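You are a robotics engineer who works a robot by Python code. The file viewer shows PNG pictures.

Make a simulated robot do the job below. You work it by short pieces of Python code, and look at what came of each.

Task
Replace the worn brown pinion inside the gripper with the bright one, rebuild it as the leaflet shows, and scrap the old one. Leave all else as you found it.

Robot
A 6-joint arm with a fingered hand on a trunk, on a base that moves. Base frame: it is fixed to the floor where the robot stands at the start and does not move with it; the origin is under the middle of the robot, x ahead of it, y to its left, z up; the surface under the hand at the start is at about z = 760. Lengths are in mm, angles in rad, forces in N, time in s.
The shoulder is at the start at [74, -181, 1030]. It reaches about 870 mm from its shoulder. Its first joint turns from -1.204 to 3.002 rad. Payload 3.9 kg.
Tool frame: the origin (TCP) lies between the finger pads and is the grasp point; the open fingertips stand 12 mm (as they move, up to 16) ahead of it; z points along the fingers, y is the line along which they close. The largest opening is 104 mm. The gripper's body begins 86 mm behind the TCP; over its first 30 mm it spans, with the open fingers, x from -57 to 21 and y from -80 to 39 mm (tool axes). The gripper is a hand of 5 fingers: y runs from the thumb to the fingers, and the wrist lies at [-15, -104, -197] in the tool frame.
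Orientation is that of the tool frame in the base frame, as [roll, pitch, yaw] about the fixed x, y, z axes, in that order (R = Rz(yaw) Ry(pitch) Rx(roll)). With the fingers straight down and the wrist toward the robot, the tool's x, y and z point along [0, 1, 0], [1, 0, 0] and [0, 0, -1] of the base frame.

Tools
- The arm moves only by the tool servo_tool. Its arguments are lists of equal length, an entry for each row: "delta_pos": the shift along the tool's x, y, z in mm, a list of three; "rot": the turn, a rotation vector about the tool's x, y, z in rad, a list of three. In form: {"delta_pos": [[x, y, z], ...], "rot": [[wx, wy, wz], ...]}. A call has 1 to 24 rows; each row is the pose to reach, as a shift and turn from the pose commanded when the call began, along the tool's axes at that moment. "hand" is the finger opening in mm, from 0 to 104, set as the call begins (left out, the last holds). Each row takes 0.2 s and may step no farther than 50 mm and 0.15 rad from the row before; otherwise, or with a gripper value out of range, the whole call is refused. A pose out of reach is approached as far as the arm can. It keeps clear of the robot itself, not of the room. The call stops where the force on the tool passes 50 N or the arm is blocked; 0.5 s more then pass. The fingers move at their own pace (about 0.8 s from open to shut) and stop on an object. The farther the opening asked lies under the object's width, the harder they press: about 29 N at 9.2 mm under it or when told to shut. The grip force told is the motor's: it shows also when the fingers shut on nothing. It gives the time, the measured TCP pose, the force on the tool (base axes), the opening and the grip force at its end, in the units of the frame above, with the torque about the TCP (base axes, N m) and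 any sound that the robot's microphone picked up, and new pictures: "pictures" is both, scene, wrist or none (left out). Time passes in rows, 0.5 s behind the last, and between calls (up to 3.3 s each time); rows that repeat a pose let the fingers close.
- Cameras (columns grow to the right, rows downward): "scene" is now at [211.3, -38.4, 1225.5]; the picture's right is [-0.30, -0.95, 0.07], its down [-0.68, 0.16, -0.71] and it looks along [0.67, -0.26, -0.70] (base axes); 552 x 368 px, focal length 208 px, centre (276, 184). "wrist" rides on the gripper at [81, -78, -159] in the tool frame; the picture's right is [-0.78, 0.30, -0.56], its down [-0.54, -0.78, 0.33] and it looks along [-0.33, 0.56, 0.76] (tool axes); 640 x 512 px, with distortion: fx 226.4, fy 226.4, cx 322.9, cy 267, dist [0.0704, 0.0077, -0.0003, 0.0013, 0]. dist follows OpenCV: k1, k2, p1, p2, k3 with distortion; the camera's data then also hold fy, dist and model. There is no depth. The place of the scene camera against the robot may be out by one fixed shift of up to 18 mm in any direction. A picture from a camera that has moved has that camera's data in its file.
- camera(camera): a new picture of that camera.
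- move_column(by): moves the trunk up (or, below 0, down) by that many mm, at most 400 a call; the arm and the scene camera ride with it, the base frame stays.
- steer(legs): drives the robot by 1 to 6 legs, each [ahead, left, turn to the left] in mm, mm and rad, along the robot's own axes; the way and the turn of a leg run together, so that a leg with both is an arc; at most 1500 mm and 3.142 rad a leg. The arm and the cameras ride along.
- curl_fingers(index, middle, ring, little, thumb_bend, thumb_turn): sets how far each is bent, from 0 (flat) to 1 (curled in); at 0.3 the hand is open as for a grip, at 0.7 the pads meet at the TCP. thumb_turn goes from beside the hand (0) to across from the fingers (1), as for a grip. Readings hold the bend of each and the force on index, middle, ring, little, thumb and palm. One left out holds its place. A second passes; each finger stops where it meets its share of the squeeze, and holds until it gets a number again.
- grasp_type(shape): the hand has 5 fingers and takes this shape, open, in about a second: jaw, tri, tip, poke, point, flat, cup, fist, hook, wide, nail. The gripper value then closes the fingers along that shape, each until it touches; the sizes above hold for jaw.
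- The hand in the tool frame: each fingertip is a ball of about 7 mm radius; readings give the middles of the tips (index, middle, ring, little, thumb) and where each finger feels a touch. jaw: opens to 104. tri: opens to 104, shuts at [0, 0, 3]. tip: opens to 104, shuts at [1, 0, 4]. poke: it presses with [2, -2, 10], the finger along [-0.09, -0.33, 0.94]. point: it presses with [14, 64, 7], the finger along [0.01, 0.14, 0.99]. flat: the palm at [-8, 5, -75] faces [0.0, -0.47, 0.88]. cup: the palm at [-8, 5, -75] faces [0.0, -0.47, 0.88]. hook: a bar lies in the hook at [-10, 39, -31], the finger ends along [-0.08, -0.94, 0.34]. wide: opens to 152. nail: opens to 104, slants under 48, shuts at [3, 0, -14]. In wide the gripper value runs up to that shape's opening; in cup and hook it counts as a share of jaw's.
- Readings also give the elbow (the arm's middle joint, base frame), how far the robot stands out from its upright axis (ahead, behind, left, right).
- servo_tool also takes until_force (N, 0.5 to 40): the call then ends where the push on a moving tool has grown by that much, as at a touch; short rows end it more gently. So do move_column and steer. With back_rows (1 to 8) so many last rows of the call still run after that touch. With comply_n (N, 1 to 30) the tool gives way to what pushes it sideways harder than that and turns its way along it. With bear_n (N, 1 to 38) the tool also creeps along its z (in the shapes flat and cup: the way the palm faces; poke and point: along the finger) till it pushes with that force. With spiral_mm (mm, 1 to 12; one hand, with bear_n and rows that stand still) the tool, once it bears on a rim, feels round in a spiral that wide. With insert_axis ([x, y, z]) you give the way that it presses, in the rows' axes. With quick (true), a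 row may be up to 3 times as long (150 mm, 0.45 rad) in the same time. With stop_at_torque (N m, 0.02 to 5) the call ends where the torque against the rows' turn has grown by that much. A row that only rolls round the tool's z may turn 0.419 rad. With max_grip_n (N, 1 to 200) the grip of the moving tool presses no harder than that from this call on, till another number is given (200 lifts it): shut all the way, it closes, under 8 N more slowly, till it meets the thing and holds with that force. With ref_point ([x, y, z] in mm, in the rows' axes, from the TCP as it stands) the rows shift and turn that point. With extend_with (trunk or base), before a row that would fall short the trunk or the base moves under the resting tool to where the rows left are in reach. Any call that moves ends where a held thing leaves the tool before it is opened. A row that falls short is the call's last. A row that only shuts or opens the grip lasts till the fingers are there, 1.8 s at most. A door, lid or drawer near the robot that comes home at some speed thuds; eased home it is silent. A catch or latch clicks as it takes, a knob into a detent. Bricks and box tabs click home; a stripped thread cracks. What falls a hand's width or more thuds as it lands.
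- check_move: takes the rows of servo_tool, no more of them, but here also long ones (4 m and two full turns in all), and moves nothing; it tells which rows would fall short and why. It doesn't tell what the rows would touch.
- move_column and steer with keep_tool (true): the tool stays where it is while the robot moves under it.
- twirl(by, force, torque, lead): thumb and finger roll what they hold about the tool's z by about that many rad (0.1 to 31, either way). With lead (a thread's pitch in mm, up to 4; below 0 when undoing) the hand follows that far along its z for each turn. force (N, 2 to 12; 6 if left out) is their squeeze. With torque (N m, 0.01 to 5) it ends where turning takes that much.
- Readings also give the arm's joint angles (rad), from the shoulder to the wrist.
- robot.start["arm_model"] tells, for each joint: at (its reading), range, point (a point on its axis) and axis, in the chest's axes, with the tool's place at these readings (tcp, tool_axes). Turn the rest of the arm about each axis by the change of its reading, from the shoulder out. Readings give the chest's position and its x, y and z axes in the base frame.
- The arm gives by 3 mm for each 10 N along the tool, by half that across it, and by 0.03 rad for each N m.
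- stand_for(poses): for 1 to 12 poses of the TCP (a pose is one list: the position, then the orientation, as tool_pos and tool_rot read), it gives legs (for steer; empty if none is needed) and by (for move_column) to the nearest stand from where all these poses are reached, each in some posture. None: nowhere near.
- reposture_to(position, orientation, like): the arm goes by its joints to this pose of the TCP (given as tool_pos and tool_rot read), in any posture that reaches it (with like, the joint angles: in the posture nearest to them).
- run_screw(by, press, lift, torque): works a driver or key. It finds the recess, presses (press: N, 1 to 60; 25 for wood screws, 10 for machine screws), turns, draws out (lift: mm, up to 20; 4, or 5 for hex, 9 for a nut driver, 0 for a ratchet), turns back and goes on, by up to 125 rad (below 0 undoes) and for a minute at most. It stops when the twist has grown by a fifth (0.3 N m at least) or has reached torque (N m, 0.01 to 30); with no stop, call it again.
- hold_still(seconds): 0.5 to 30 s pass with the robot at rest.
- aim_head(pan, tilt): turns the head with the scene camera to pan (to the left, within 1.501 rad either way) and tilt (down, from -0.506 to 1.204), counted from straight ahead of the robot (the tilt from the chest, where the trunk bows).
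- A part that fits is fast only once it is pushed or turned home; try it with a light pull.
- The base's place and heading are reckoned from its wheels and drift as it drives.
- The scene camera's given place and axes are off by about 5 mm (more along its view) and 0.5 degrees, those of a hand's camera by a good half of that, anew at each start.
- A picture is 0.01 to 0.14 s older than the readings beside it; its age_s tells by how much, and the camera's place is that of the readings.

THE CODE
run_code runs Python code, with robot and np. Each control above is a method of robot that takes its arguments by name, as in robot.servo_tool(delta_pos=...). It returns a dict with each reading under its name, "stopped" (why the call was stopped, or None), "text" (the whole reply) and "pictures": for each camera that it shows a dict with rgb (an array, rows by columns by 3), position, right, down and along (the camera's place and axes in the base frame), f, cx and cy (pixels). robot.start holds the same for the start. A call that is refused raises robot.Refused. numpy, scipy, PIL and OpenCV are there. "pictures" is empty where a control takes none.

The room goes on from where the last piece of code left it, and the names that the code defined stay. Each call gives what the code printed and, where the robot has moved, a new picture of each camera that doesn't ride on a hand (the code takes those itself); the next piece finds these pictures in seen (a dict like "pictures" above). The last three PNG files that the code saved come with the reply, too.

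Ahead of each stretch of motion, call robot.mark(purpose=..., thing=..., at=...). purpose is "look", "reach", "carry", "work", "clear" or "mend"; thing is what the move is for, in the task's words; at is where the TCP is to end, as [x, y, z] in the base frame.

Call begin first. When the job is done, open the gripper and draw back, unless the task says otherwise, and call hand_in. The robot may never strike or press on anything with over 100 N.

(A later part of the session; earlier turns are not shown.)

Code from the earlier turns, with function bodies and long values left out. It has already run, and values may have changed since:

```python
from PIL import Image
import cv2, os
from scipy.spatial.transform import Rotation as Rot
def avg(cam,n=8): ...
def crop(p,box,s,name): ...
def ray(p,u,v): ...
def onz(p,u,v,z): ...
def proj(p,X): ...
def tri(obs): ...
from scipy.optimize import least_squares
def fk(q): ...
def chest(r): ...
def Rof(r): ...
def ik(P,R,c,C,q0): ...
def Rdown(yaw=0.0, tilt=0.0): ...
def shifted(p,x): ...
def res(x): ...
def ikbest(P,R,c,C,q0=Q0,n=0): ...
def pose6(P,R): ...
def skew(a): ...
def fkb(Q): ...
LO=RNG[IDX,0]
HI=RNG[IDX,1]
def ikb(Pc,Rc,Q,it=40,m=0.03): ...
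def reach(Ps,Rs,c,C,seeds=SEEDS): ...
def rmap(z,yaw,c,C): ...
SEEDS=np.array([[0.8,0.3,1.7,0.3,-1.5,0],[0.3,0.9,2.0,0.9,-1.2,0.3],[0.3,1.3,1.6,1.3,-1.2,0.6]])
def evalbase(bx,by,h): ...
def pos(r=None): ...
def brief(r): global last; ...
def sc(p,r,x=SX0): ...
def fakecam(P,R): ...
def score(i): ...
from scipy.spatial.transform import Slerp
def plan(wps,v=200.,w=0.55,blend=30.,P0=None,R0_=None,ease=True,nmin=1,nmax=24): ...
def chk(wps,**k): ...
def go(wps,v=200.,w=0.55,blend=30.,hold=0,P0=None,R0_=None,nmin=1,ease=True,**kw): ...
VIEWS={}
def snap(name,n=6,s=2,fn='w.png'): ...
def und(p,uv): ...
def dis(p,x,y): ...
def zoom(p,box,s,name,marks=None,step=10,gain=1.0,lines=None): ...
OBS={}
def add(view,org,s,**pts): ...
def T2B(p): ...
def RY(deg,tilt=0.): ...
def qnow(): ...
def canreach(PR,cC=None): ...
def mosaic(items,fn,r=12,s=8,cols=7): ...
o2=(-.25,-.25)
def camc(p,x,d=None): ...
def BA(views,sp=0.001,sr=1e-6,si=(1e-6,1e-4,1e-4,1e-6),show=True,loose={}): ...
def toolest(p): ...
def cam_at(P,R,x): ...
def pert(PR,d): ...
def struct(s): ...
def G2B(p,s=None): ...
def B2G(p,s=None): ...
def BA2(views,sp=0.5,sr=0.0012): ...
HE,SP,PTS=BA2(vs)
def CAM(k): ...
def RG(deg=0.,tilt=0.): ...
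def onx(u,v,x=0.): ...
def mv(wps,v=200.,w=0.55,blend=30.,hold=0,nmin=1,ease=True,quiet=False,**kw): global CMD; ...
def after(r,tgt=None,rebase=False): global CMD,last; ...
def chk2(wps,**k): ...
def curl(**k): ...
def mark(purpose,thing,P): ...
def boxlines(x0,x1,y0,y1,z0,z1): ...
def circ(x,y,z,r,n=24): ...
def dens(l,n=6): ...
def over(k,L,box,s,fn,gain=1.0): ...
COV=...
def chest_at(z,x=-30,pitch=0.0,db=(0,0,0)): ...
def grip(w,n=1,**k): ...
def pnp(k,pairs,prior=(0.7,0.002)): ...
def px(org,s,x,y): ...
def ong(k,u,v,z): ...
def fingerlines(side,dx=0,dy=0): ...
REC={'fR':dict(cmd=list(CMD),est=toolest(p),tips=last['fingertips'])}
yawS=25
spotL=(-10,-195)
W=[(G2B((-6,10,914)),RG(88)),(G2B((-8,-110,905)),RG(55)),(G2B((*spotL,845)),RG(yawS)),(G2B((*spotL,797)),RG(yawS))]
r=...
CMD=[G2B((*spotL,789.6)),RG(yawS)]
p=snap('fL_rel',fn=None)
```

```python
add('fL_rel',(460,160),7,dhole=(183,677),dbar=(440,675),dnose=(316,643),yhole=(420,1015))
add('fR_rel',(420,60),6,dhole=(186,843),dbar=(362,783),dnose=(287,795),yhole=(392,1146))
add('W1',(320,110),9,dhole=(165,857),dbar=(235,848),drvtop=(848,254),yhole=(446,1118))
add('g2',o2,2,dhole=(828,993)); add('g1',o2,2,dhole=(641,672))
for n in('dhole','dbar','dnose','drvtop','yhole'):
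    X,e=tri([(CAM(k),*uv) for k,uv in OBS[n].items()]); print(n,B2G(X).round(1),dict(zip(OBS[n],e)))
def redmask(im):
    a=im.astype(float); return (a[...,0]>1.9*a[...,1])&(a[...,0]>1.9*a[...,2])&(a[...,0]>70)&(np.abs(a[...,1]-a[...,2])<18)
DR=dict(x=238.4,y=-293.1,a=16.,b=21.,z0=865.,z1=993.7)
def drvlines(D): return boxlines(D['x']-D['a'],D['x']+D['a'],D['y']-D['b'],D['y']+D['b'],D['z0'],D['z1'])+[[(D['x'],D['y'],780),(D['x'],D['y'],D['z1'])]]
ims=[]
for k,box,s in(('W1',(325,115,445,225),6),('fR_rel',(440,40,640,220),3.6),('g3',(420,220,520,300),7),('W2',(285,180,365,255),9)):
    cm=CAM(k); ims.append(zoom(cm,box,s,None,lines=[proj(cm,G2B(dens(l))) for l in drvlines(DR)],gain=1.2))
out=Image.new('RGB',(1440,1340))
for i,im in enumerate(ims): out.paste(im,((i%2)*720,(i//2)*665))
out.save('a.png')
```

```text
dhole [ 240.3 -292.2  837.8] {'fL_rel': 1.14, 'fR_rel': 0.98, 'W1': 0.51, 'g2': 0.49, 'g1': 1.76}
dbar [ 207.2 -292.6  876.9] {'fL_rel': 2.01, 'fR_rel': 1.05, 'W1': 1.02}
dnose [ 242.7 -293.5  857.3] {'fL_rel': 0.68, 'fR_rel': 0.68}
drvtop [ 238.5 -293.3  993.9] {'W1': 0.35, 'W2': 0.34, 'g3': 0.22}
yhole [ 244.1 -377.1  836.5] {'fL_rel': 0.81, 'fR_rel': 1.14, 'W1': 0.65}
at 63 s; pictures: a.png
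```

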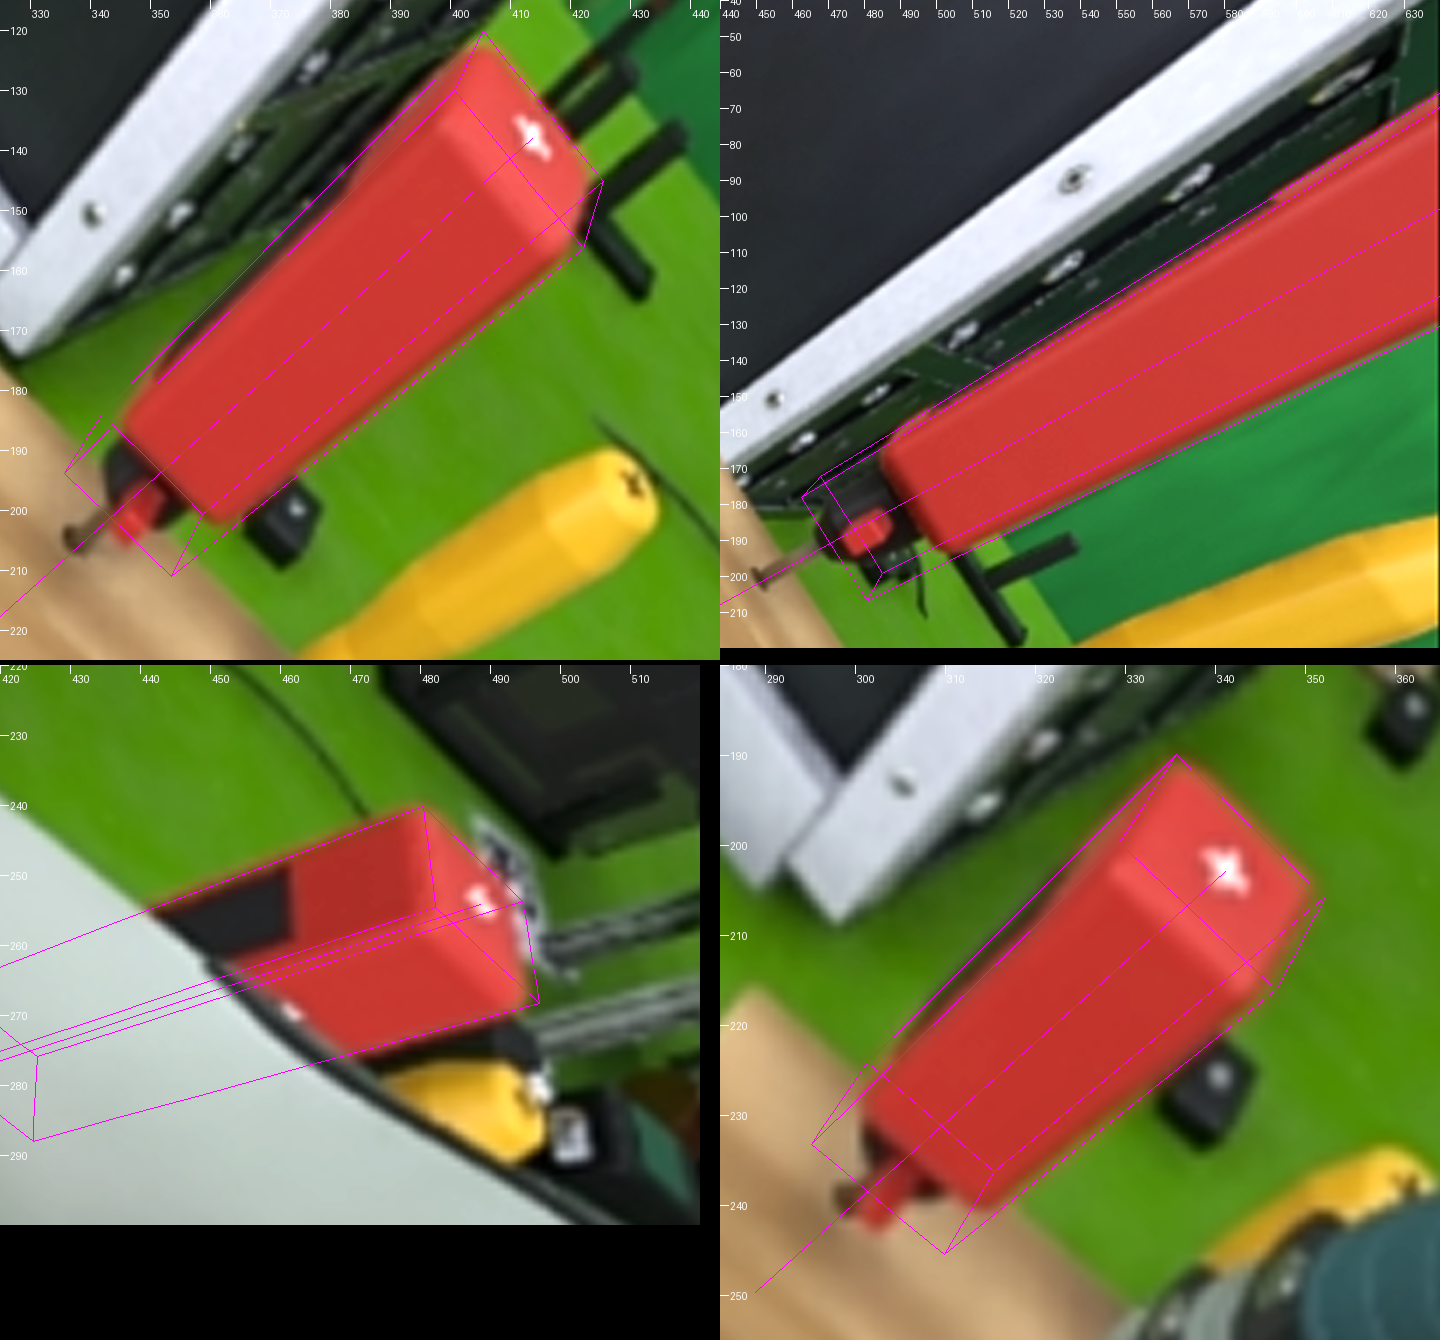

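```python
CH={1039:(37.6,0.2475),1120:(8,0.15),1195:(-12,0.068),1250:(-21,0.035),1300:(-27,0.01),1345:(-30,0.0)}
tk={'scr':([(-31,55,1000),(-31,-55,1000),(31,55,1045),(-31,-55,1045),(-31,55,1045)],[0,20,40,60],[1300,1345]),
'sh':([(-76,-443,930),(-76,-443,990),(-76,-578,930),(-76,-578,990)],[-50,-25,0,25],[1300,1345]),
'drv':([(240,-293,925),(240,-293,1010)],[0],[1039,1120,1195,1250,1300]),
'rail':([(119,-229,778),(119,-229,880)],[0],[1120,1195,1250,1300]),
'cov':([(0,0,853),(0,0,900)],[0],[1195,1250,1300]),
'fin':([(8,-35,876),(-5,35,876),(-5,35,915),(8,-35,950)],[90],[1300,1345]),
'bin':([(200,50,830)],[0,20],[1195,1250,1300])}
def evalb(db):
    out={}
    for z,(x,pi) in CH.items():
        Ps=[];Rs=[];tag=[]
        for n,(P,ys,zs) in tk.items():
            if z not in zs: continue
            for y in ys:
                for p in P: Ps.append(G2B(p)); Rs.append(RG(y)); tag.append((n,y))
        Q,e=reach(Ps,Rs,*chest_at(z,x,pi,db),SEEDS)
        for n,y in sorted(set(tag)):
            v=max(e[i] for i,t in enumerate(tag) if t==(n,y)); v=0 if v<0.6 else v
            if n not in out or v<=out[n][0]: out[n]=(v,z,y)
    return out
L=[]
for dx in (0,40,80,120):
  for dy in (-60,-20,20):
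    for dh in (-0.1,0,0.1):
        o=evalb((dx,dy,dh)); L.append((sum(v[0] for v in o.values()),dx,dy,dh,o))
L.sort(key=lambda a:a[0])
for l in L[:12]+[l for l in L if l[1:4]==(0,-20,0)]: print(l[1:4],' '.join(f'{k}:{v[0]:.0f}@{v[1]}/{v[2]}' for k,v in l[4].items()))
```

```text
(40, -60, 0) drv:0@1120/0 rail:0@1300/0 bin:0@1250/20 cov:0@1300/0 fin:0@1345/90 scr:0@1345/60 sh:0@1345/-50
(80, -20, -0.1) drv:0@1120/0 rail:0@1300/0 bin:0@1300/0 cov:0@1300/0 fin:0@1345/90 scr:1@1345/40 sh:0@1345/-25
(120, 20, -0.1) drv:0@1195/0 rail:0@1300/0 bin:0@1300/20 cov:0@1300/0 fin:0@1345/90 scr:0@1345/40 sh:6@1345/-50
(80, 20, -0.1) drv:7@1039/0 rail:0@1300/0 bin:0@1300/0 cov:0@1300/0 fin:0@1345/90 scr:0@1345/40 sh:0@1345/-50
(40, -20, 0) drv:8@1039/0 rail:0@1300/0 bin:0@1250/20 cov:0@1300/0 fin:0@1345/90 scr:0@1345/60 sh:0@1345/-50
(0, -60, 0.1) drv:21@1039/0 rail:0@1300/0 bin:0@1195/20 cov:0@1300/0 fin:0@1345/90 scr:0@1345/60 sh:0@1345/-50
(40, -20, -0.1) drv:27@1039/0 rail:0@1250/0 bin:0@1195/20 cov:0@1300/0 fin:0@1345/90 scr:0@1345/60 sh:0@1345/-25
(40, -60, -0.1) drv:4@1039/0 rail:0@1300/0 bin:0@1195/20 cov:30@1300/0 fin:0@1345/90 scr:0@1345/60 sh:0@1345/0
(0, -60, 0) drv:31@1039/0 rail:0@1250/0 bin:7@1195/0 cov:0@1300/0 fin:0@1345/90 scr:0@1345/60 sh:0@1345/-25
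(80, -60, 0) drv:0@1250/0 rail:0@1300/0 bin:0@1300/20 cov:0@1300/0 fin:0@1345/90 scr:9@1345/60 sh:32@1345/25
(40, -20, 0.1) drv:2@1039/0 rail:0@1300/0 bin:0@1250/20 cov:0@1300/0 fin:0@1345/90 scr:0@1345/60 sh:40@1345/0
(0, -20, 0.1) drv:43@1039/0 rail:0@1250/0 bin:0@1195/20 cov:0@1300/0 fin:0@1345/90 scr:0@1345/60 sh:0@1345/-50
(0, -20, 0) drv:51@1039/0 rail:0@1250/0 bin:4@1195/0 cov:0@1300/0 fin:0@1345/90 scr:0@1345/60 sh:0@1345/-50
at 63 s; pictures: none, as the robot has not moved
```

```python
tk['scr']=([(-31,55,995),(-31,-55,995),(31,55,1035),(-31,-55,1035),(-31,55,1035)],[20,40,55],[1300,1345])
tk['drv']=([(240,-293,925),(240,-293,1000)],[0],[1120,1195,1250,1300])
tk['sh']=([(-76,-443,930),(-76,-443,985),(-76,-578,930),(-76,-578,985)],[-40,-20,0,20],[1300,1345])
L=[]
for dx in (60,80,100):
  for dy in (-60,-40,-20):
    for dh in (-0.1,-0.05,0):
        o=evalb((dx,dy,dh)); L.append((sum(v[0] for v in o.values())-0.02*o['drv'][1],dx,dy,dh,o))
L.sort(key=lambda a:a[0])
for l in L[:12]: print(l[1:4],' '.join(f'{k}:{v[0]:.0f}@{v[1]}/{v[2]}' for k,v in l[4].items()))
db=(80,-40,-0.05)
for z in (1300,1345):
  for n in('scr','sh','cov','fin'):
    for y in tk[n][1]:
        Q,e=reach([G2B(p) for p in tk[n][0]],[RG(y)]*len(tk[n][0]),*chest_at(z,*CH[z],db),SEEDS)
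        print(z,n,y,e.round(),'margins',np.minimum(Q-LO,HI-Q).min(0).round(2))
```

```text
Traceback (most recent call last):
  File "code55", line 9, in <module>
    o=evalb((dx,dy,dh)); L.append((sum(v[0] for v in o.values())-0.02*o['drv'][1],dx,dy,dh,o))
  File "code54", line 18, in evalb
    Q,e=reach(Ps,Rs,*chest_at(z,x,pi,db),SEEDS)
        ~~~~~^^^^^^^^^^^^^^^^^^^^^^^^^^^^^^^^^^
  File "code7", line 30, in reach
    Pc=(Ps-c)@C; Rc=C.T@Rs; n=len(Ps)
        ~~^~
ValueError: operands could not be broadcast together with shapes (0,) (3,)
at 63 s; pictures: none, as the robot has not moved
```

```python
CH0=dict(CH); CH.pop(1039)
L=[]
for dx in (60,80,100):
  for dy in (-60,-40,-20):
    for dh in (-0.1,-0.05,0):
        o=evalb((dx,dy,dh)); L.append((sum(v[0] for v in o.values())-0.02*o['drv'][1],dx,dy,dh,o))
L.sort(key=lambda a:a[0])
for l in L[:12]: print(l[1:4],' '.join(f'{k}:{v[0]:.0f}@{v[1]}/{v[2]}' for k,v in l[4].items()))
db=(80,-40,-0.05)
for z in (1300,1345):
  for n in('scr','sh','cov','fin'):
    for y in tk[n][1]:
        Q,e=reach([G2B(p) for p in tk[n][0]],[RG(y)]*len(tk[n][0]),*chest_at(z,*CH[z],db),SEEDS)
        print(z,n,y,e.round(),'margins',np.minimum(Q-LO,HI-Q).min(0).round(2))
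```

```text
(60, -40, -0.05) drv:0@1120/0 rail:0@1300/0 bin:0@1250/20 cov:0@1300/0 fin:0@1345/90 scr:0@1345/55 sh:0@1345/-40
(80, -20, -0.1) drv:0@1120/0 rail:0@1300/0 bin:0@1300/0 cov:0@1300/0 fin:0@1345/90 scr:0@1345/55 sh:0@1345/-20
(60, -20, -0.05) drv:5@1120/0 rail:0@1300/0 bin:0@1250/20 cov:0@1300/0 fin:0@1345/90 scr:0@1345/55 sh:0@1345/-40
(80, -40, -0.05) drv:0@1195/0 rail:0@1300/0 bin:0@1300/20 cov:0@1300/0 fin:0@1345/90 scr:0@1345/55 sh:7@1345/-40
(80, -20, -0.05) drv:0@1120/0 rail:0@1300/0 bin:0@1300/20 cov:0@1300/0 fin:0@1345/90 scr:0@1345/55 sh:6@1345/-40
(100, -20, -0.1) drv:0@1195/0 rail:0@1300/0 bin:0@1300/20 cov:0@1300/0 fin:0@1345/90 scr:7@1345/55 sh:5@1345/-40
(60, -40, 0) drv:0@1120/0 rail:0@1300/0 bin:0@1250/20 cov:0@1300/0 fin:0@1345/90 scr:0@1345/55 sh:11@1345/-40
(60, -60, 0) drv:0@1195/0 rail:0@1300/0 bin:0@1250/20 cov:0@1300/0 fin:0@1345/90 scr:0@1345/55 sh:13@1345/20
(60, -40, -0.1) drv:5@1120/0 rail:0@1300/0 bin:0@1250/20 cov:9@1300/0 fin:0@1345/90 scr:0@1345/55 sh:0@1345/-20
(60, -60, -0.05) drv:0@1120/0 rail:0@1300/0 bin:0@1250/20 cov:14@1300/0 fin:0@1345/90 scr:0@1345/55 sh:0@1345/-40
(60, -20, -0.1) drv:15@1120/0 rail:0@1300/0 bin:0@1250/20 cov:0@1300/0 fin:0@1345/90 scr:0@1345/55 sh:0@1345/-20
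(80, -40, -0.1) drv:0@1120/0 rail:0@1300/0 bin:0@1300/0 cov:21@1300/0 fin:0@1345/90 scr:0@1345/55 sh:0@1345/0
1300 scr 20 [ 92.   0.  35.   0. 102.] margins [1.41 0.03 0.28 2.46 0.06 2.5 ]
1300 scr 40 [13.  0.  0.  0. 21.] margins [1.43 0.03 0.3  2.27 0.03 2.37]
1300 scr 55 [ 0.  0.  0.  0. 34.] margins [1.47 0.1  0.36 2.01 0.03 2.27]
1300 sh -40 [ 5. 93.  0.  6.] margins [0.61 0.99 0.57 1.77 1.15 1.58]
1300 sh -20 [ 75. 146.   0.   9.] margins [0.59 0.9  0.59 1.32 1.28 2.14]
1300 sh 0 [ 51. 101.   0.   0.] margins [0.53 0.95 0.71 1.22 1.03 2.32]
1300 sh 20 [ 0. 29.  8.  0.] margins [0.73 0.92 0.36 0.75 0.59 1.67]
1300 cov 0 [0. 0.] margins [1.27 0.05 0.66 2.52 0.65 2.94]
1300 fin 90 [0. 0. 0. 9.] margins [1.6  0.34 0.87 1.98 0.03 1.69]
1345 scr 20 [72.  0. 23.  0. 87.] margins [1.32 0.03 0.34 2.52 0.21 2.52]
1345 scr 40 [0. 0. 0. 0. 9.] margins [1.35 0.03 0.37 2.32 0.15 2.35]
1345 scr 55 [0. 0. 0. 0. 0.] margins [1.4  0.12 0.43 2.08 0.05 2.23]
1345 sh -40 [0. 7. 0. 0.] margins [0.63 1.15 0.73 1.98 1.05 1.61]
1345 sh -20 [  0. 102.   0.   0.] margins [0.4  0.89 0.71 1.57 1.25 1.97]
1345 sh 0 [ 0. 56.  0.  0.] margins [0.52 0.92 0.66 1.36 1.01 2.15]
1345 sh 20 [ 0.  0. 68.  7.] margins [0.68 0.97 0.37 0.73 0.65 1.65]
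1345 cov 0 [0. 0.] margins [1.25 0.08 0.76 2.55 0.79 2.97]
1345 fin 90 [0. 0. 0. 0.] margins [1.58 0.34 0.98 2.04 0.09 1.59]
at 63 s; pictures: none, as the robot has not moved
```

```python
def pathik(PR,cC,q0,n=6):
    q=np.array(q0)[None]; worst=0; mg=np.ones(6)*9; mxs=0; out=[]
    for (p0,R0_),(p1,R1_) in zip(PR[:-1],PR[1:]):
        sl=Slerp([0,1],Rot.from_matrix([R0_,R1_]))
        for t in np.linspace(0,1,n+1):
            P=p0+(p1-p0)*t; R=sl(t).as_matrix()
            q2,e=ikb(((P-cC[0])@cC[1])[None],(cC[1].T@R)[None],q,it=25,m=0.0)
            if out: mxs=max(mxs,np.abs(q2-q).max())
            q=q2; worst=max(worst,e[0]); mg=np.minimum(mg,np.minimum(q[0]-LO,HI-q[0])); out.append(q[0])
    return round(worst,1),mg.round(2),round(mxs,2),np.array(out)
for db in [(0,0,0),(0,-30,0),(20,-20,-0.03),(40,-40,-0.03)]:
  for z in (1300,1345):
    cC=chest_at(z,*CH[z],db)
    for ys,yh in ((30,0),(20,0),(15,15),(30,-15)):
        PR=[(G2B(p),RG(y)) for p,y in [((-31,55,995),ys),((-31,55,1040),ys),((31,55,1040),ys),((-31,-55,1040),ys),((-76,-443,1000),yh),((-76,-443,930),yh),((-76,-578,930),yh),((-76,-578,1000),yh)]]
        a=pathik(PR,cC,[0.7,0,1.7,0.3,-1.7,-0.3],n=4); print(db,z,ys,yh,a[:3],a[3][-1].round(2))
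for z in (1300,1345):
  for dx in (120,150,180):
    Q,e=reach([G2B(p) for p in tk['drv'][0]+[(240,-293,880)]],[RG(0)]*3,*chest_at(z,*CH[z],(dx*0.995,-dx*0.09-20,0)),SEEDS); print(z,dx,e.round(),Q[0].round(2))
```

```text
(0, 0, 0) 1300 30 0 (np.float64(112.6), array([1.13, 0.25, 0.09, 1.51, 0.16, 1.85]), np.float64(0.4)) [ 1.02  0.98  0.43  0.97 -1.31 -0.96]
(0, 0, 0) 1300 20 0 (np.float64(112.6), array([1.12, 0.18, 0.09, 1.51, 0.21, 1.85]), np.float64(0.41)) [ 1.02  0.98  0.43  0.97 -1.31 -0.96]
(0, 0, 0) 1300 15 15 (np.float64(162.9), array([1.2 , 0.15, 0.17, 1.41, 0.21, 1.64]), np.float64(0.44)) [ 1.22  0.93  0.2   0.87 -1.53 -1.34]
(0, 0, 0) 1300 30 -15 (np.float64(66.8), array([1.09, 0.25, 0.03, 1.75, 0.16, 2.13]), np.float64(0.6)) [ 1.19  0.97  0.19  0.73 -1.02 -0.73]
(0, 0, 0) 1345 30 0 (np.float64(134.2), array([1.19, 0.25, 0.16, 1.62, 0.29, 1.87]), np.float64(0.48)) [ 1.09  0.92  0.19  0.94 -1.24 -1.09]
(0, 0, 0) 1345 20 0 (np.float64(134.2), array([1.18, 0.19, 0.16, 1.62, 0.34, 1.87]), np.float64(0.48)) [ 1.09  0.92  0.19  0.94 -1.24 -1.09]
(0, 0, 0) 1345 15 15 (np.float64(184.7), array([1.24, 0.16, 0.2 , 1.48, 0.34, 1.65]), np.float64(0.49)) [ 0.75  0.96  0.63  1.25 -1.53 -1.13]
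(0, 0, 0) 1345 30 -15 (np.float64(86.8), array([1.15, 0.25, 0.  , 1.81, 0.29, 2.12]), np.float64(0.55)) [ 0.99  0.93  0.28  0.87 -1.03 -0.71]
(0, -30, 0) 1300 30 0 (np.float64(46.1), array([1.  , 0.14, 0.05, 1.48, 0.18, 1.91]), np.float64(0.4)) [ 1.1   0.99  0.3   0.9  -1.19 -0.94]
(0, -30, 0) 1300 20 0 (np.float64(46.1), array([1.  , 0.07, 0.03, 1.48, 0.18, 1.9 ]), np.float64(0.42)) [ 1.1   0.99  0.3   0.9  -1.19 -0.94]
(0, -30, 0) 1300 15 15 (np.float64(112.3), array([1.14, 0.04, 0.16, 1.34, 0.19, 1.69]), np.float64(0.45)) [ 0.84  1.01  0.64  1.18 -1.49 -1.05]
(0, -30, 0) 1300 30 -15 (np.float64(1.1), array([0.87, 0.14, 0.51, 1.76, 0.18, 2.39]), np.float64(0.38)) [ 0.56  1.08  0.87  1.05 -1.09 -0.29]
(0, -30, 0) 1345 30 0 (np.float64(81.0), array([1.14, 0.15, 0.14, 1.63, 0.3 , 1.9 ]), np.float64(0.46)) [ 0.88  0.98  0.42  1.04 -1.09 -0.89]
(0, -30, 0) 1345 20 0 (np.float64(81.0), array([1.14, 0.09, 0.14, 1.63, 0.31, 1.9 ]), np.float64(0.46)) [ 0.88  0.98  0.42  1.04 -1.09 -0.89]
(0, -30, 0) 1345 15 15 (np.float64(136.4), array([1.19, 0.06, 0.16, 1.45, 0.32, 1.66]), np.float64(0.47)) [ 1.1   0.92  0.19  0.98 -1.39 -1.31]
(0, -30, 0) 1345 30 -15 (np.float64(10.8), array([1.09, 0.15, 0.32, 1.85, 0.3 , 2.34]), np.float64(0.44)) [ 0.62  1.    0.7   1.   -1.01 -0.41]
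(20, -20, -0.03) 1300 30 0 (np.float64(64.8), array([0.95, 0.11, 0.17, 1.42, 0.15, 1.98]), np.float64(0.47)) [ 1.19  0.98  0.21  0.85 -1.19 -1.01]
(20, -20, -0.03) 1300 20 0 (np.float64(64.8), array([0.95, 0.04, 0.18, 1.42, 0.16, 1.98]), np.float64(0.47)) [ 1.19  0.98  0.21  0.86 -1.19 -1.01]
(20, -20, -0.03) 1300 15 15 (np.float64(114.5), array([1.09, 0.  , 0.17, 1.31, 0.16, 1.65]), np.float64(0.48)) [ 1.04  0.98  0.43  1.03 -1.48 -1.21]
(20, -20, -0.03) 1300 30 -15 (np.float64(9.4), array([0.94, 0.11, 0.47, 1.76, 0.15, 2.46]), np.float64(0.44)) [ 0.58  1.07  0.85  1.05 -1.1  -0.34]
(20, -20, -0.03) 1345 30 0 (np.float64(85.9), array([1.11, 0.12, 0.  , 1.62, 0.27, 1.83]), np.float64(0.4)) [ 1.25  0.93  0.03  0.86 -1.06 -1.16]
(20, -20, -0.03) 1345 20 0 (np.float64(85.9), array([1.1 , 0.06, 0.  , 1.62, 0.29, 1.83]), np.float64(0.4)) [ 1.26  0.93  0.03  0.86 -1.06 -1.16]
(20, -20, -0.03) 1345 15 15 (np.float64(138.1), array([1.15, 0.02, 0.16, 1.43, 0.3 , 1.63]), np.float64(0.43)) [ 1.1   0.91  0.2   0.98 -1.42 -1.33]
(20, -20, -0.03) 1345 30 -15 (np.float64(30.5), array([1.07, 0.12, 0.12, 1.83, 0.27, 2.19]), np.float64(0.47)) [ 0.65  1.    0.68  1.01 -1.02 -0.46]
(40, -40, -0.03) 1300 30 0 (np.float64(121.8), array([0.  , 0.  , 0.38, 0.73, 0.1 , 1.36]), np.float64(1.57)) [-1.15  1.88  0.75  0.41  0.74  1.64]
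(40, -40, -0.03) 1300 20 0 (np.float64(121.8), array([0.  , 0.  , 0.36, 0.73, 0.11, 1.36]), np.float64(1.57)) [-1.15  1.88  0.75  0.41  0.74  1.64]
(40, -40, -0.03) 1300 15 15 (np.float64(66.0), array([0.64, 0.  , 0.33, 0.8 , 0.12, 1.8 ]), np.float64(0.79)) [ 0.92  1.05  0.48  1.14 -1.38 -1.12]
(40, -40, -0.03) 1300 30 -15 (np.float64(81.2), array([0.68, 0.  , 0.37, 1.57, 0.1 , 2.24]), np.float64(0.52)) [ 0.16  1.26  1.14  1.29 -0.94 -0.1 ]
(40, -40, -0.03) 1345 30 0 (np.float64(287.0), array([0.  , 0.02, 0.44, 1.07, 0.23, 1.52]), np.float64(0.49)) [-1.15  1.91  0.78  0.65  0.71  1.49]
(40, -40, -0.03) 1345 20 0 (np.float64(287.0), array([0.  , 0.  , 0.43, 1.07, 0.25, 1.52]), np.float64(0.51)) [-1.15  1.91  0.78  0.65  0.71  1.49]
(40, -40, -0.03) 1345 15 15 (np.float64(87.0), array([0.9 , 0.  , 0.14, 1.24, 0.26, 1.63]), np.float64(0.5)) [ 1.09  0.98  0.18  1.02 -1.25 -1.31]
(40, -40, -0.03) 1345 30 -15 (np.float64(256.3), array([0.  , 0.02, 0.43, 1.03, 0.23, 0.89]), np.float64(1.57)) [-1.15  1.89  0.93  0.53  0.42  1.71]
1300 120 [0. 0. 5.] [ 0.97  0.43  0.59  0.44 -0.98 -0.32]
1300 150 [0. 0. 0.] [ 0.76  0.48  0.94  0.48 -1.1  -0.21]
1300 180 [0. 0. 0.] [ 0.61  0.53  1.16  0.52 -1.16 -0.12]
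1345 120 [ 7.  0. 30.] [ 1.05  0.4   0.28  0.46 -0.76 -0.43]
1345 150 [0. 0. 0.] [ 0.79  0.44  0.74  0.48 -0.96 -0.28]
1345 180 [0. 0. 0.] [ 0.61  0.49  1.02  0.51 -1.04 -0.18]
at 63 s; pictures: none, as the robot has not moved
```

```python
def pathik_multi(paths,cCs,q0,n=10):
    # paths: list of equal-length waypoint lists (G point, yaw); vectorised over paths
    N=len(paths); Pw=np.array([[G2B(p) for p,_ in pa] for pa in paths]); Y=np.radians([[y for _,y in pa] for pa in paths])
    cs=np.array([c_[0] for c_ in cCs]); Cs=np.array([c_[1] for c_ in cCs]); R00=RG(0)
    q=np.tile(q0,(N,1)); worst=np.zeros(N); mg=np.ones((N,6))*9; sv=np.ones(N)*1e9; first=True; ends=[]
    for i in range(Pw.shape[1]-1):
        for t in np.linspace(0,1,n+1):
            P=Pw[:,i]*(1-t)+Pw[:,i+1]*t; y=Y[:,i]*(1-t)+Y[:,i+1]*t; R=Rot.from_rotvec(np.c_[0*y,0*y,y]).as_matrix()@R00
            q,e=ikb(np.einsum('ni,nij->nj',P-cs,Cs),Cs.transpose(0,2,1)@R,q,it=40 if first else 14,m=0.0); first=False
            worst=np.maximum(worst,e); mg=np.minimum(mg,np.minimum(q-LO,HI-q))
            p_,_,pts,axs=fkb(q); J=np.concatenate([np.cross(axs,p_[:,None]-pts),200*axs],2); sv=np.minimum(sv,np.linalg.svd(J,compute_uv=False)[:,-1])
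        ends.append(q.copy())
    return worst,mg,sv,np.array(ends)
cands=[(db,z,ys,y1,y4) for db in [(x,y,h) for x in(-20,10,40) for y in(-20,-50,-80) for h in(-0.06,0,0.06)] for z in(1300,1345) for ys in(20,35) for y1,y4 in((0,-20),(-15,-40),(-30,-45),(10,-10))]
paths=[[((-31,55,995),ys),((-31,55,1035),ys),((31,55,1035),ys),((-31,-55,1035),ys),((-76,-443,985),y1),((-76,-443,930),y1),((-76,-578,930),y4),((-76,-578,985),y4)] for db,z,ys,y1,y4 in cands]
wv,mg,sv,ends=pathik_multi(paths,[chest_at(z,*CH[z],db) for db,z,*_ in cands],np.array([0.7,0,1.7,0.3,-1.7,-0.3]))
sc_=np.where(wv<2,np.minimum(sv/25,mg.min(1)/0.12),-wv)
for i in np.argsort(-sc_)[:16]: print(cands[i],wv[i].round(1),mg[i].round(2),sv[i].round(1),ends[3,i].round(2))
```

```text
((-20, -50, 0.06), 1345, 35, -30, -45) 0.0 [1.05 0.21 0.59 2.22 0.33 2.16] 41.2 [-0.1   1.11  1.58  0.64 -1.    0.84]
((-20, -50, 0.06), 1345, 35, -15, -40) 0.0 [0.98 0.21 0.6  1.97 0.33 2.45] 35.3 [-0.17  1.21  1.55  0.89 -0.81  0.55]
((10, -20, 0), 1345, 35, -30, -45) 0.0 [1.06 0.21 0.56 2.16 0.27 2.27] 29.4 [-0.06  1.09  1.54  0.69 -0.98  0.73]
((-20, -50, 0), 1345, 35, -30, -45) 0.0 [1.25 0.14 0.65 2.3  0.31 2.35] 38.5 [ 0.11  0.92  1.52  0.55 -1.12  0.65]
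((-20, -50, 0), 1345, 35, -15, -40) 0.0 [1.23 0.14 0.66 2.07 0.31 2.55] 36.4 [ 0.08  1.    1.5   0.79 -1.    0.35]
((-20, -20, 0), 1300, 35, -30, -45) 0.0 [1.27 0.22 0.59 2.14 0.2  2.38] 27.1 [ 0.14  1.05  1.51  0.68 -1.14  0.63]
((-20, -20, 0), 1300, 20, -30, -45) 0.0 [1.28 0.13 0.59 2.18 0.24 2.38] 27.1 [ 0.14  1.05  1.51  0.68 -1.14  0.63]
((10, -20, 0), 1345, 35, -15, -40) 0.0 [1.03 0.21 0.57 1.91 0.27 2.55] 26.2 [-0.1   1.17  1.5   0.95 -0.83  0.39]
((-20, -50, 0), 1300, 35, 0, -20) 0.0 [1.22 0.13 0.61 1.71 0.19 2.56] 32.7 [ 0.07  1.18  1.52  1.15 -0.97  0.05]
((-20, -50, 0), 1300, 35, -15, -40) 0.0 [1.19 0.13 0.59 1.98 0.19 2.56] 40.1 [ 0.04  1.14  1.59  0.89 -1.02  0.44]
((-20, -50, 0), 1300, 35, -30, -45) 0.0 [1.25 0.13 0.58 2.21 0.19 2.29] 47.0 [ 0.1   1.04  1.62  0.64 -1.18  0.72]
((-20, -50, 0.06), 1345, 20, -15, -40) 0.0 [0.98 0.12 0.58 1.97 0.35 2.44] 35.3 [-0.17  1.21  1.55  0.89 -0.81  0.55]
((-20, -50, 0.06), 1345, 20, -30, -45) 0.0 [1.05 0.12 0.58 2.22 0.35 2.16] 41.2 [-0.1   1.11  1.58  0.64 -1.    0.84]
((-20, -80, 0.06), 1345, 35, -15, -40) 0.0 [0.93 0.12 0.57 2.06 0.31 2.33] 33.0 [-0.22  1.21  1.65  0.81 -0.83  0.67]
((-20, -80, 0.06), 1345, 35, 0, -20) 0.0 [0.92 0.12 0.59 1.75 0.31 2.59] 30.1 [-0.23  1.28  1.6   1.11 -0.72  0.26]
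((-20, -80, 0.06), 1345, 35, 10, -10) 0.0 [0.99 0.12 0.6  1.53 0.31 2.59] 33.3 [-0.16  1.27  1.53  1.33 -0.76 -0.09]
at 63 s; pictures: none, as the robot has not moved
```

```python
mark("clear","left gripper finger",G2B((40,-245,1030)))
W=[(G2B((*spotL,885)),RG(yawS)),(G2B((60,-265,1030)),RG(0))]
if chk2(W):
    mv(W,v=220,blend=15)
    mark("reach","electric driver",G2B((210,-285,1030)))
    r=after(robot.grasp_type(shape='jaw'),CMD)
    b_before=r['robot x, y, heading']
    r=after(robot.steer(legs=[[145,-35,0]])); print(b_before,r['robot x, y, heading'],r['stands out'])
    p=snap('d1',fn='a.png'); over('d1',drvlines(dict(x=239.5,y=-292.7,a=18,b=20,z0=886,z1=994))+[circ(-76.2,y,792.2,8) for y in(-443,-488)],(200,240,380,420),7,'b.png',1.2)
```

```text
t65.3 G[  61.1 -263.9 1030.8] err [1.1 1.1 0.8] [ 2. -2. -1.] F[ 0.7 -0.3 -0.2] M[ 0.01 -0.04  0.02] w35.7 gf0.0 ff[0.1, 0.1, 0.1, 0.1, 0.0, 0.0]
t66.2 G[  60.  -263.6 1029.4] err [-0.   1.4 -0.6] [ 0. -2.  1.] F[ 0.3 -0.4  0.9] M[ 0.01 -0.02  0.02] w96.5 gf0.1 ff[0.1, 0.0, 0.0, 0.1, 0.0, 0.0]
t68.4 G[ 209.  -282.  1029.1] F[0.3 0.7 0.4] M[ 0.    0.04 -0.01] w96.7 gf0.1 ff[0.0, 0.0, 0.0, 0.0, 0.1, 0.0]
[228.5, 186.4, -0.109] [365.9, 136.6, -0.098] [660.0, 304.0, 286.0, 536.0]
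at 69 s; pictures: scene, a.png, b.png
```

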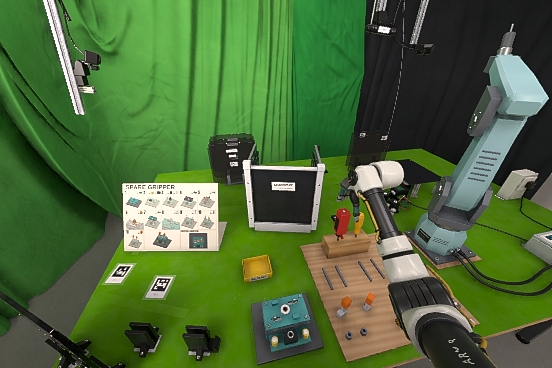

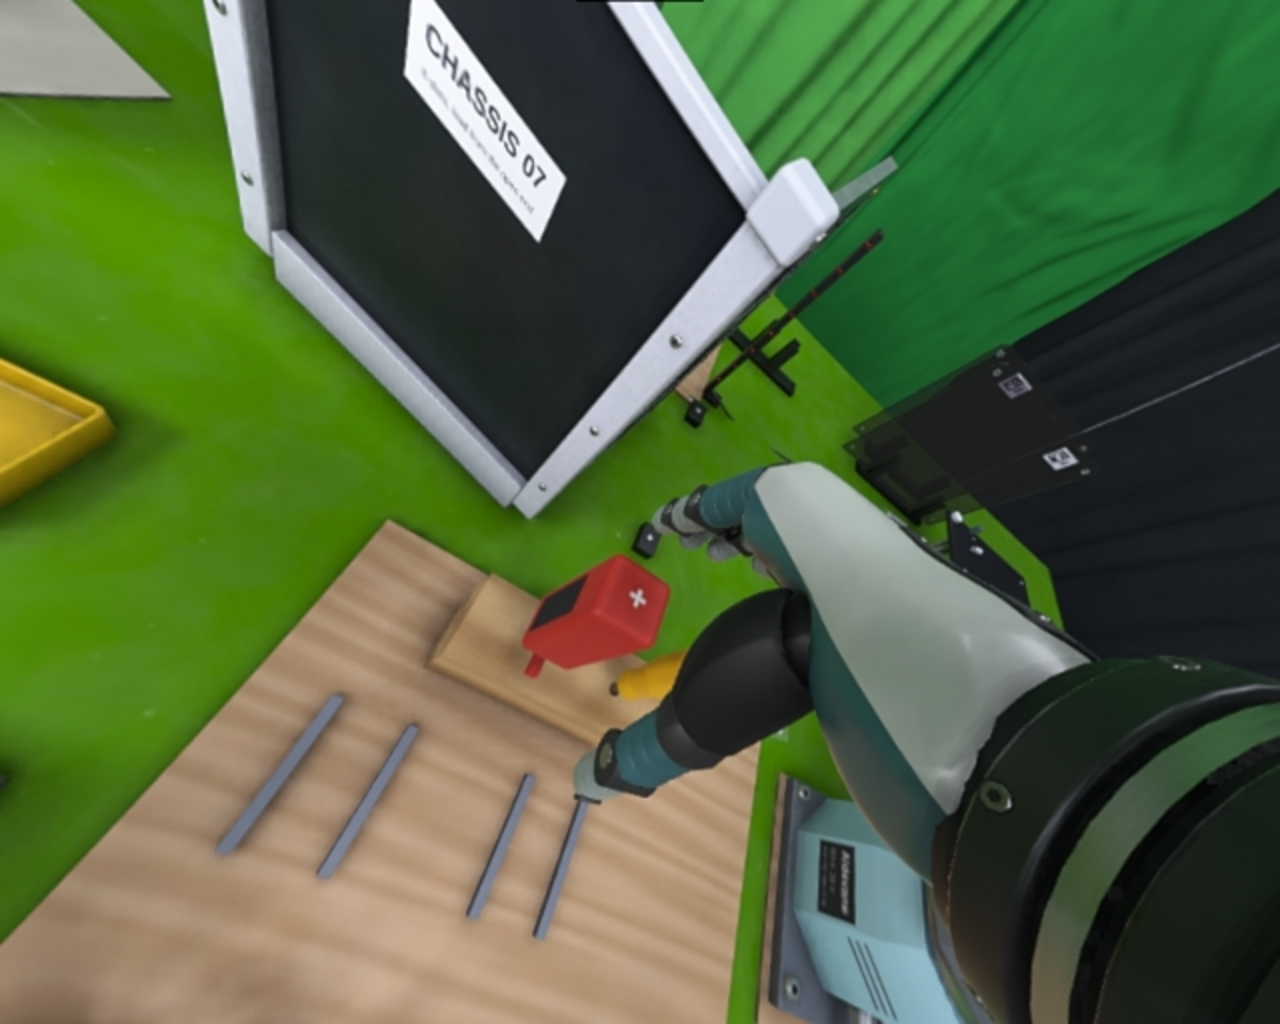

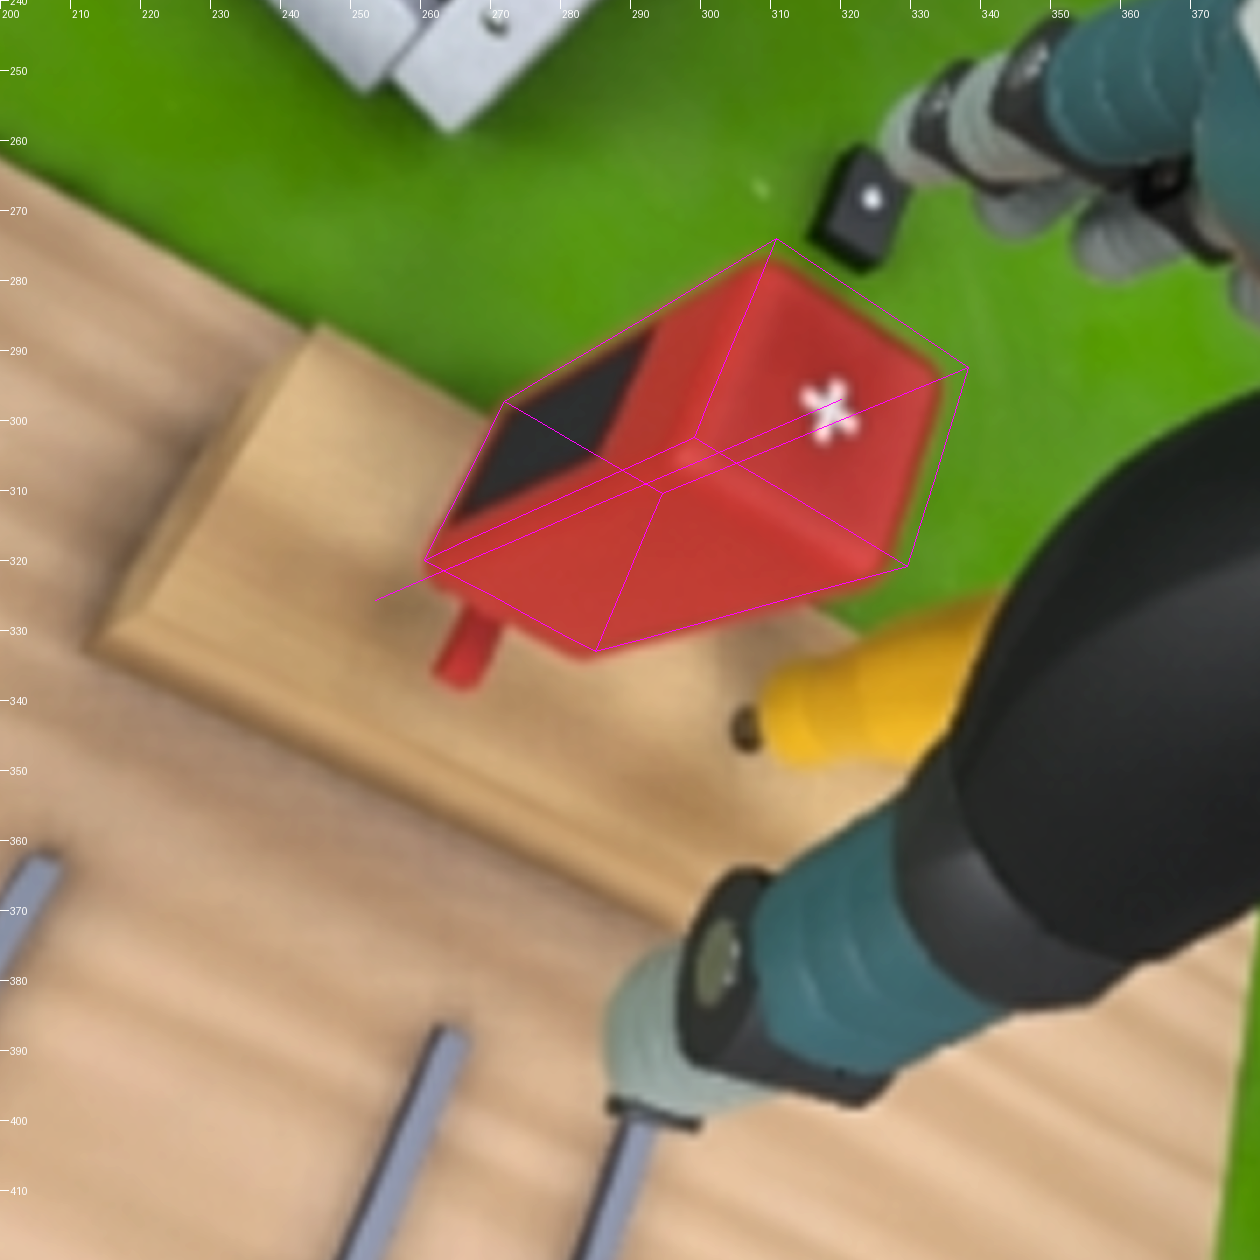

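```python
ORG0=(SP['ox'],SP['oy'],SP['psi'])
for k in VIEWS: VIEWS[k].setdefault('org',ORG0)
PG={n:B2G(X) for n,X in PTS.items()}; PG.update({n:np.array(v) for n,v in struct(SP).items()})
def org(): return (SP['ox'],SP['oy'],SP['psi'])
def conv(PR,o_from,o_to=None):
    o_to=o_to or org(); Rz=Rot.from_euler('z',o_to[2]-o_from[2]).as_matrix()
    return Rz@(PR[0]-[o_from[0],o_from[1],0])+[o_to[0],o_to[1],0],Rz@PR[1]
def CAM(k):
    p=VIEWS[k]; PR=p.get('best',None) or toolest(p)
    q=cam_at(*conv(PR,p.get('org') or org()),HE); q['rgb']=p['rgb']; return q
_snap=snap
def snap(name,n=6,s=2,fn=None):
    p=_snap(name,n,s,fn); p['org']=org(); return p
def reloc(obs,prior=(4,4,0.012)):
    """obs: {view:[(Gpoint,(u,v)),...]} taken at the present stand"""
    ks=list(obs); TE={k:toolest(VIEWS[k]) for k in ks}; o=np.array(org())
    def f(z):
        s=dict(SP); s['ox'],s['oy'],s['psi']=o+z[:3]; out=[z[:3]/prior]
        for j,k in enumerate(ks):
            d=z[3+6*j:9+6*j]; X=G2B([a for a,_ in obs[k]],s); U=np.array([b for _,b in obs[k]])
            out+=[d[:3]/0.5,d[3:]/0.0012,(proj(cam_at(*pert(TE[k],d),HE),X)-U).ravel()/0.35]
        return np.concatenate(out)
    r=least_squares(f,np.zeros(3+6*len(ks)),x_scale=[1,1,.002]+[1,1,1,.002,.002,.002]*len(ks),loss='soft_l1',f_scale=2)
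    SP['ox'],SP['oy'],SP['psi']=map(float,o+r.x[:3]); print('origin change',r.x[:3].round(4))
    for j,k in enumerate(ks):
        d=r.x[3+6*j:9+6*j]; VIEWS[k]['best']=pert(TE[k],d); VIEWS[k]['org']=org()
        print(' ',k,'d',d[:3].round(2),(d[3:]*1e3).round(1),'res',(proj(CAM(k),G2B([a for a,_ in obs[k]]))-[b for _,b in obs[k]]).round(1).tolist())
ns=['lab2','lab3','lab4','rivL2','riv1','riv2','brdFL','drvtop']
cm=CAM('d1'); U=proj(cm,G2B([PG[n] for n in ns])); print(dict(zip(ns,U.round(1).tolist())))
mosaic([(n,cm,u) for n,u in zip(ns,U)],'a.png',r=10,s=12,cols=4)
```

```text
{'lab2': [284.9, 87.7], 'lab3': [271.2, 119.6], 'lab4': [202.7, 35.1], 'rivL2': [125.0, 88.0], 'riv1': [338.8, 169.4], 'riv2': [297.2, 215.0], 'brdFL': [194.6, 259.8], 'drvtop': [320.0, 298.3]}
at 69 s; pictures: a.png
```

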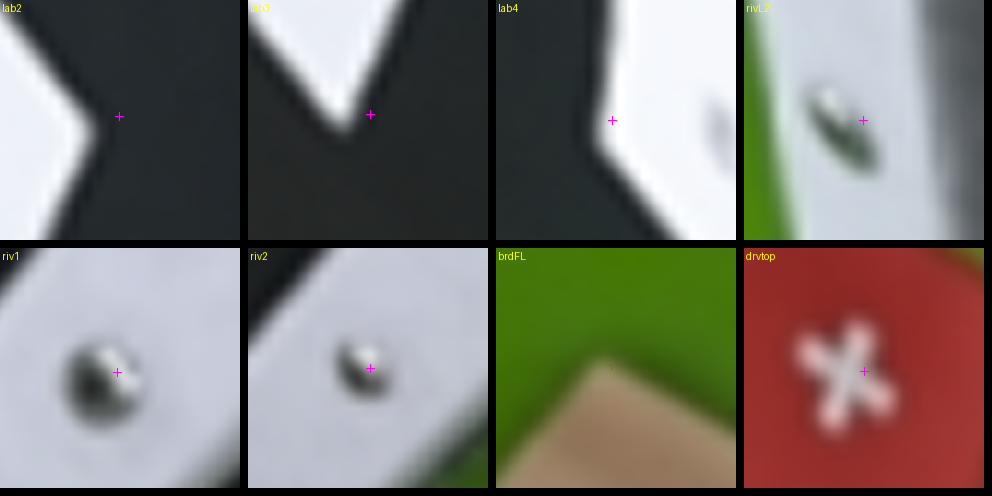

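```python
off=[(-1.8,1.25),(-2.2,1.8),(-1.25,2.1),(-1.75,0.8),(-1.2,1.1),(-0.6,0.2),(-0.7,-0.6),(-1.4,0.4)]
reloc({'d1':[(PG[n],u+o_) for n,u,o_ in zip(ns,U,np.array(off))]})
print('top',ong('d1',318.5,298.7,993.9).round(1))
def rbox(D,yaw=0,r=5,lean=(0,0)):
    # rounded box sample points (G frame)
    pts=[]; sph=[(np.cos(a)*np.cos(b),np.sin(a)*np.cos(b),np.sin(b)) for a in np.linspace(0,2*np.pi,16,endpoint=False) for b in np.linspace(-np.pi/2,np.pi/2,9)]
    for sx in(-1,1):
        for sy in(-1,1):
            for z in(D['z0']+r,D['z1']-r): pts+=[(sx*(D['a']-r)+r*s[0],sy*(D['b']-r)+r*s[1],z+r*s[2]) for s in sph]
    pts=np.array(pts); pts=pts@Rot.from_euler('z',yaw).as_matrix().T
    return pts+np.c_[D['x']+lean[0]*(pts[:,2]-994),D['y']+lean[1]*(pts[:,2]-994),0*pts[:,2]]
def hull(cm,X):
    U=proj(cm,X).astype(np.float32); h=cv2.convexHull(U)[:,0]; return np.vstack([h,h[:1]])
t=ong('d1',318.5,298.7,993.9); DR=dict(x=t[0],y=t[1],a=18,b=20,z0=884,z1=994)
ims=[]
for k,box,s in(('W1',(325,115,445,225),6),('fR_rel',(440,40,640,220),3.6),('d1',(250,265,345,350),7.5),('W2',(285,180,365,255),9)):
    cm=CAM(k); ims.append(zoom(cm,box,s,None,lines=[hull(cm,G2B(rbox(DR)))],gain=1.2))
out=Image.new('RGB',(1440,1340))
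for i,im in enumerate(ims): out.paste(im,((i%2)*720,(i//2)*665))
out.save('a.png')
```

```text
origin change [-1.1751 -0.3479  0.0033]
  d1 d [0.02 0.01 1.9 ] [-0.3 -0.5 -0.1] res [[0.2, 0.1], [0.8, -0.7], [-0.3, -0.6], [0.4, 0.2], [-0.3, -0.2], [-0.5, 0.4], [-0.0, 1.2], [0.2, 0.0]]
top [ 238.1 -292.7  993.9]
at 69 s; pictures: a.png
```

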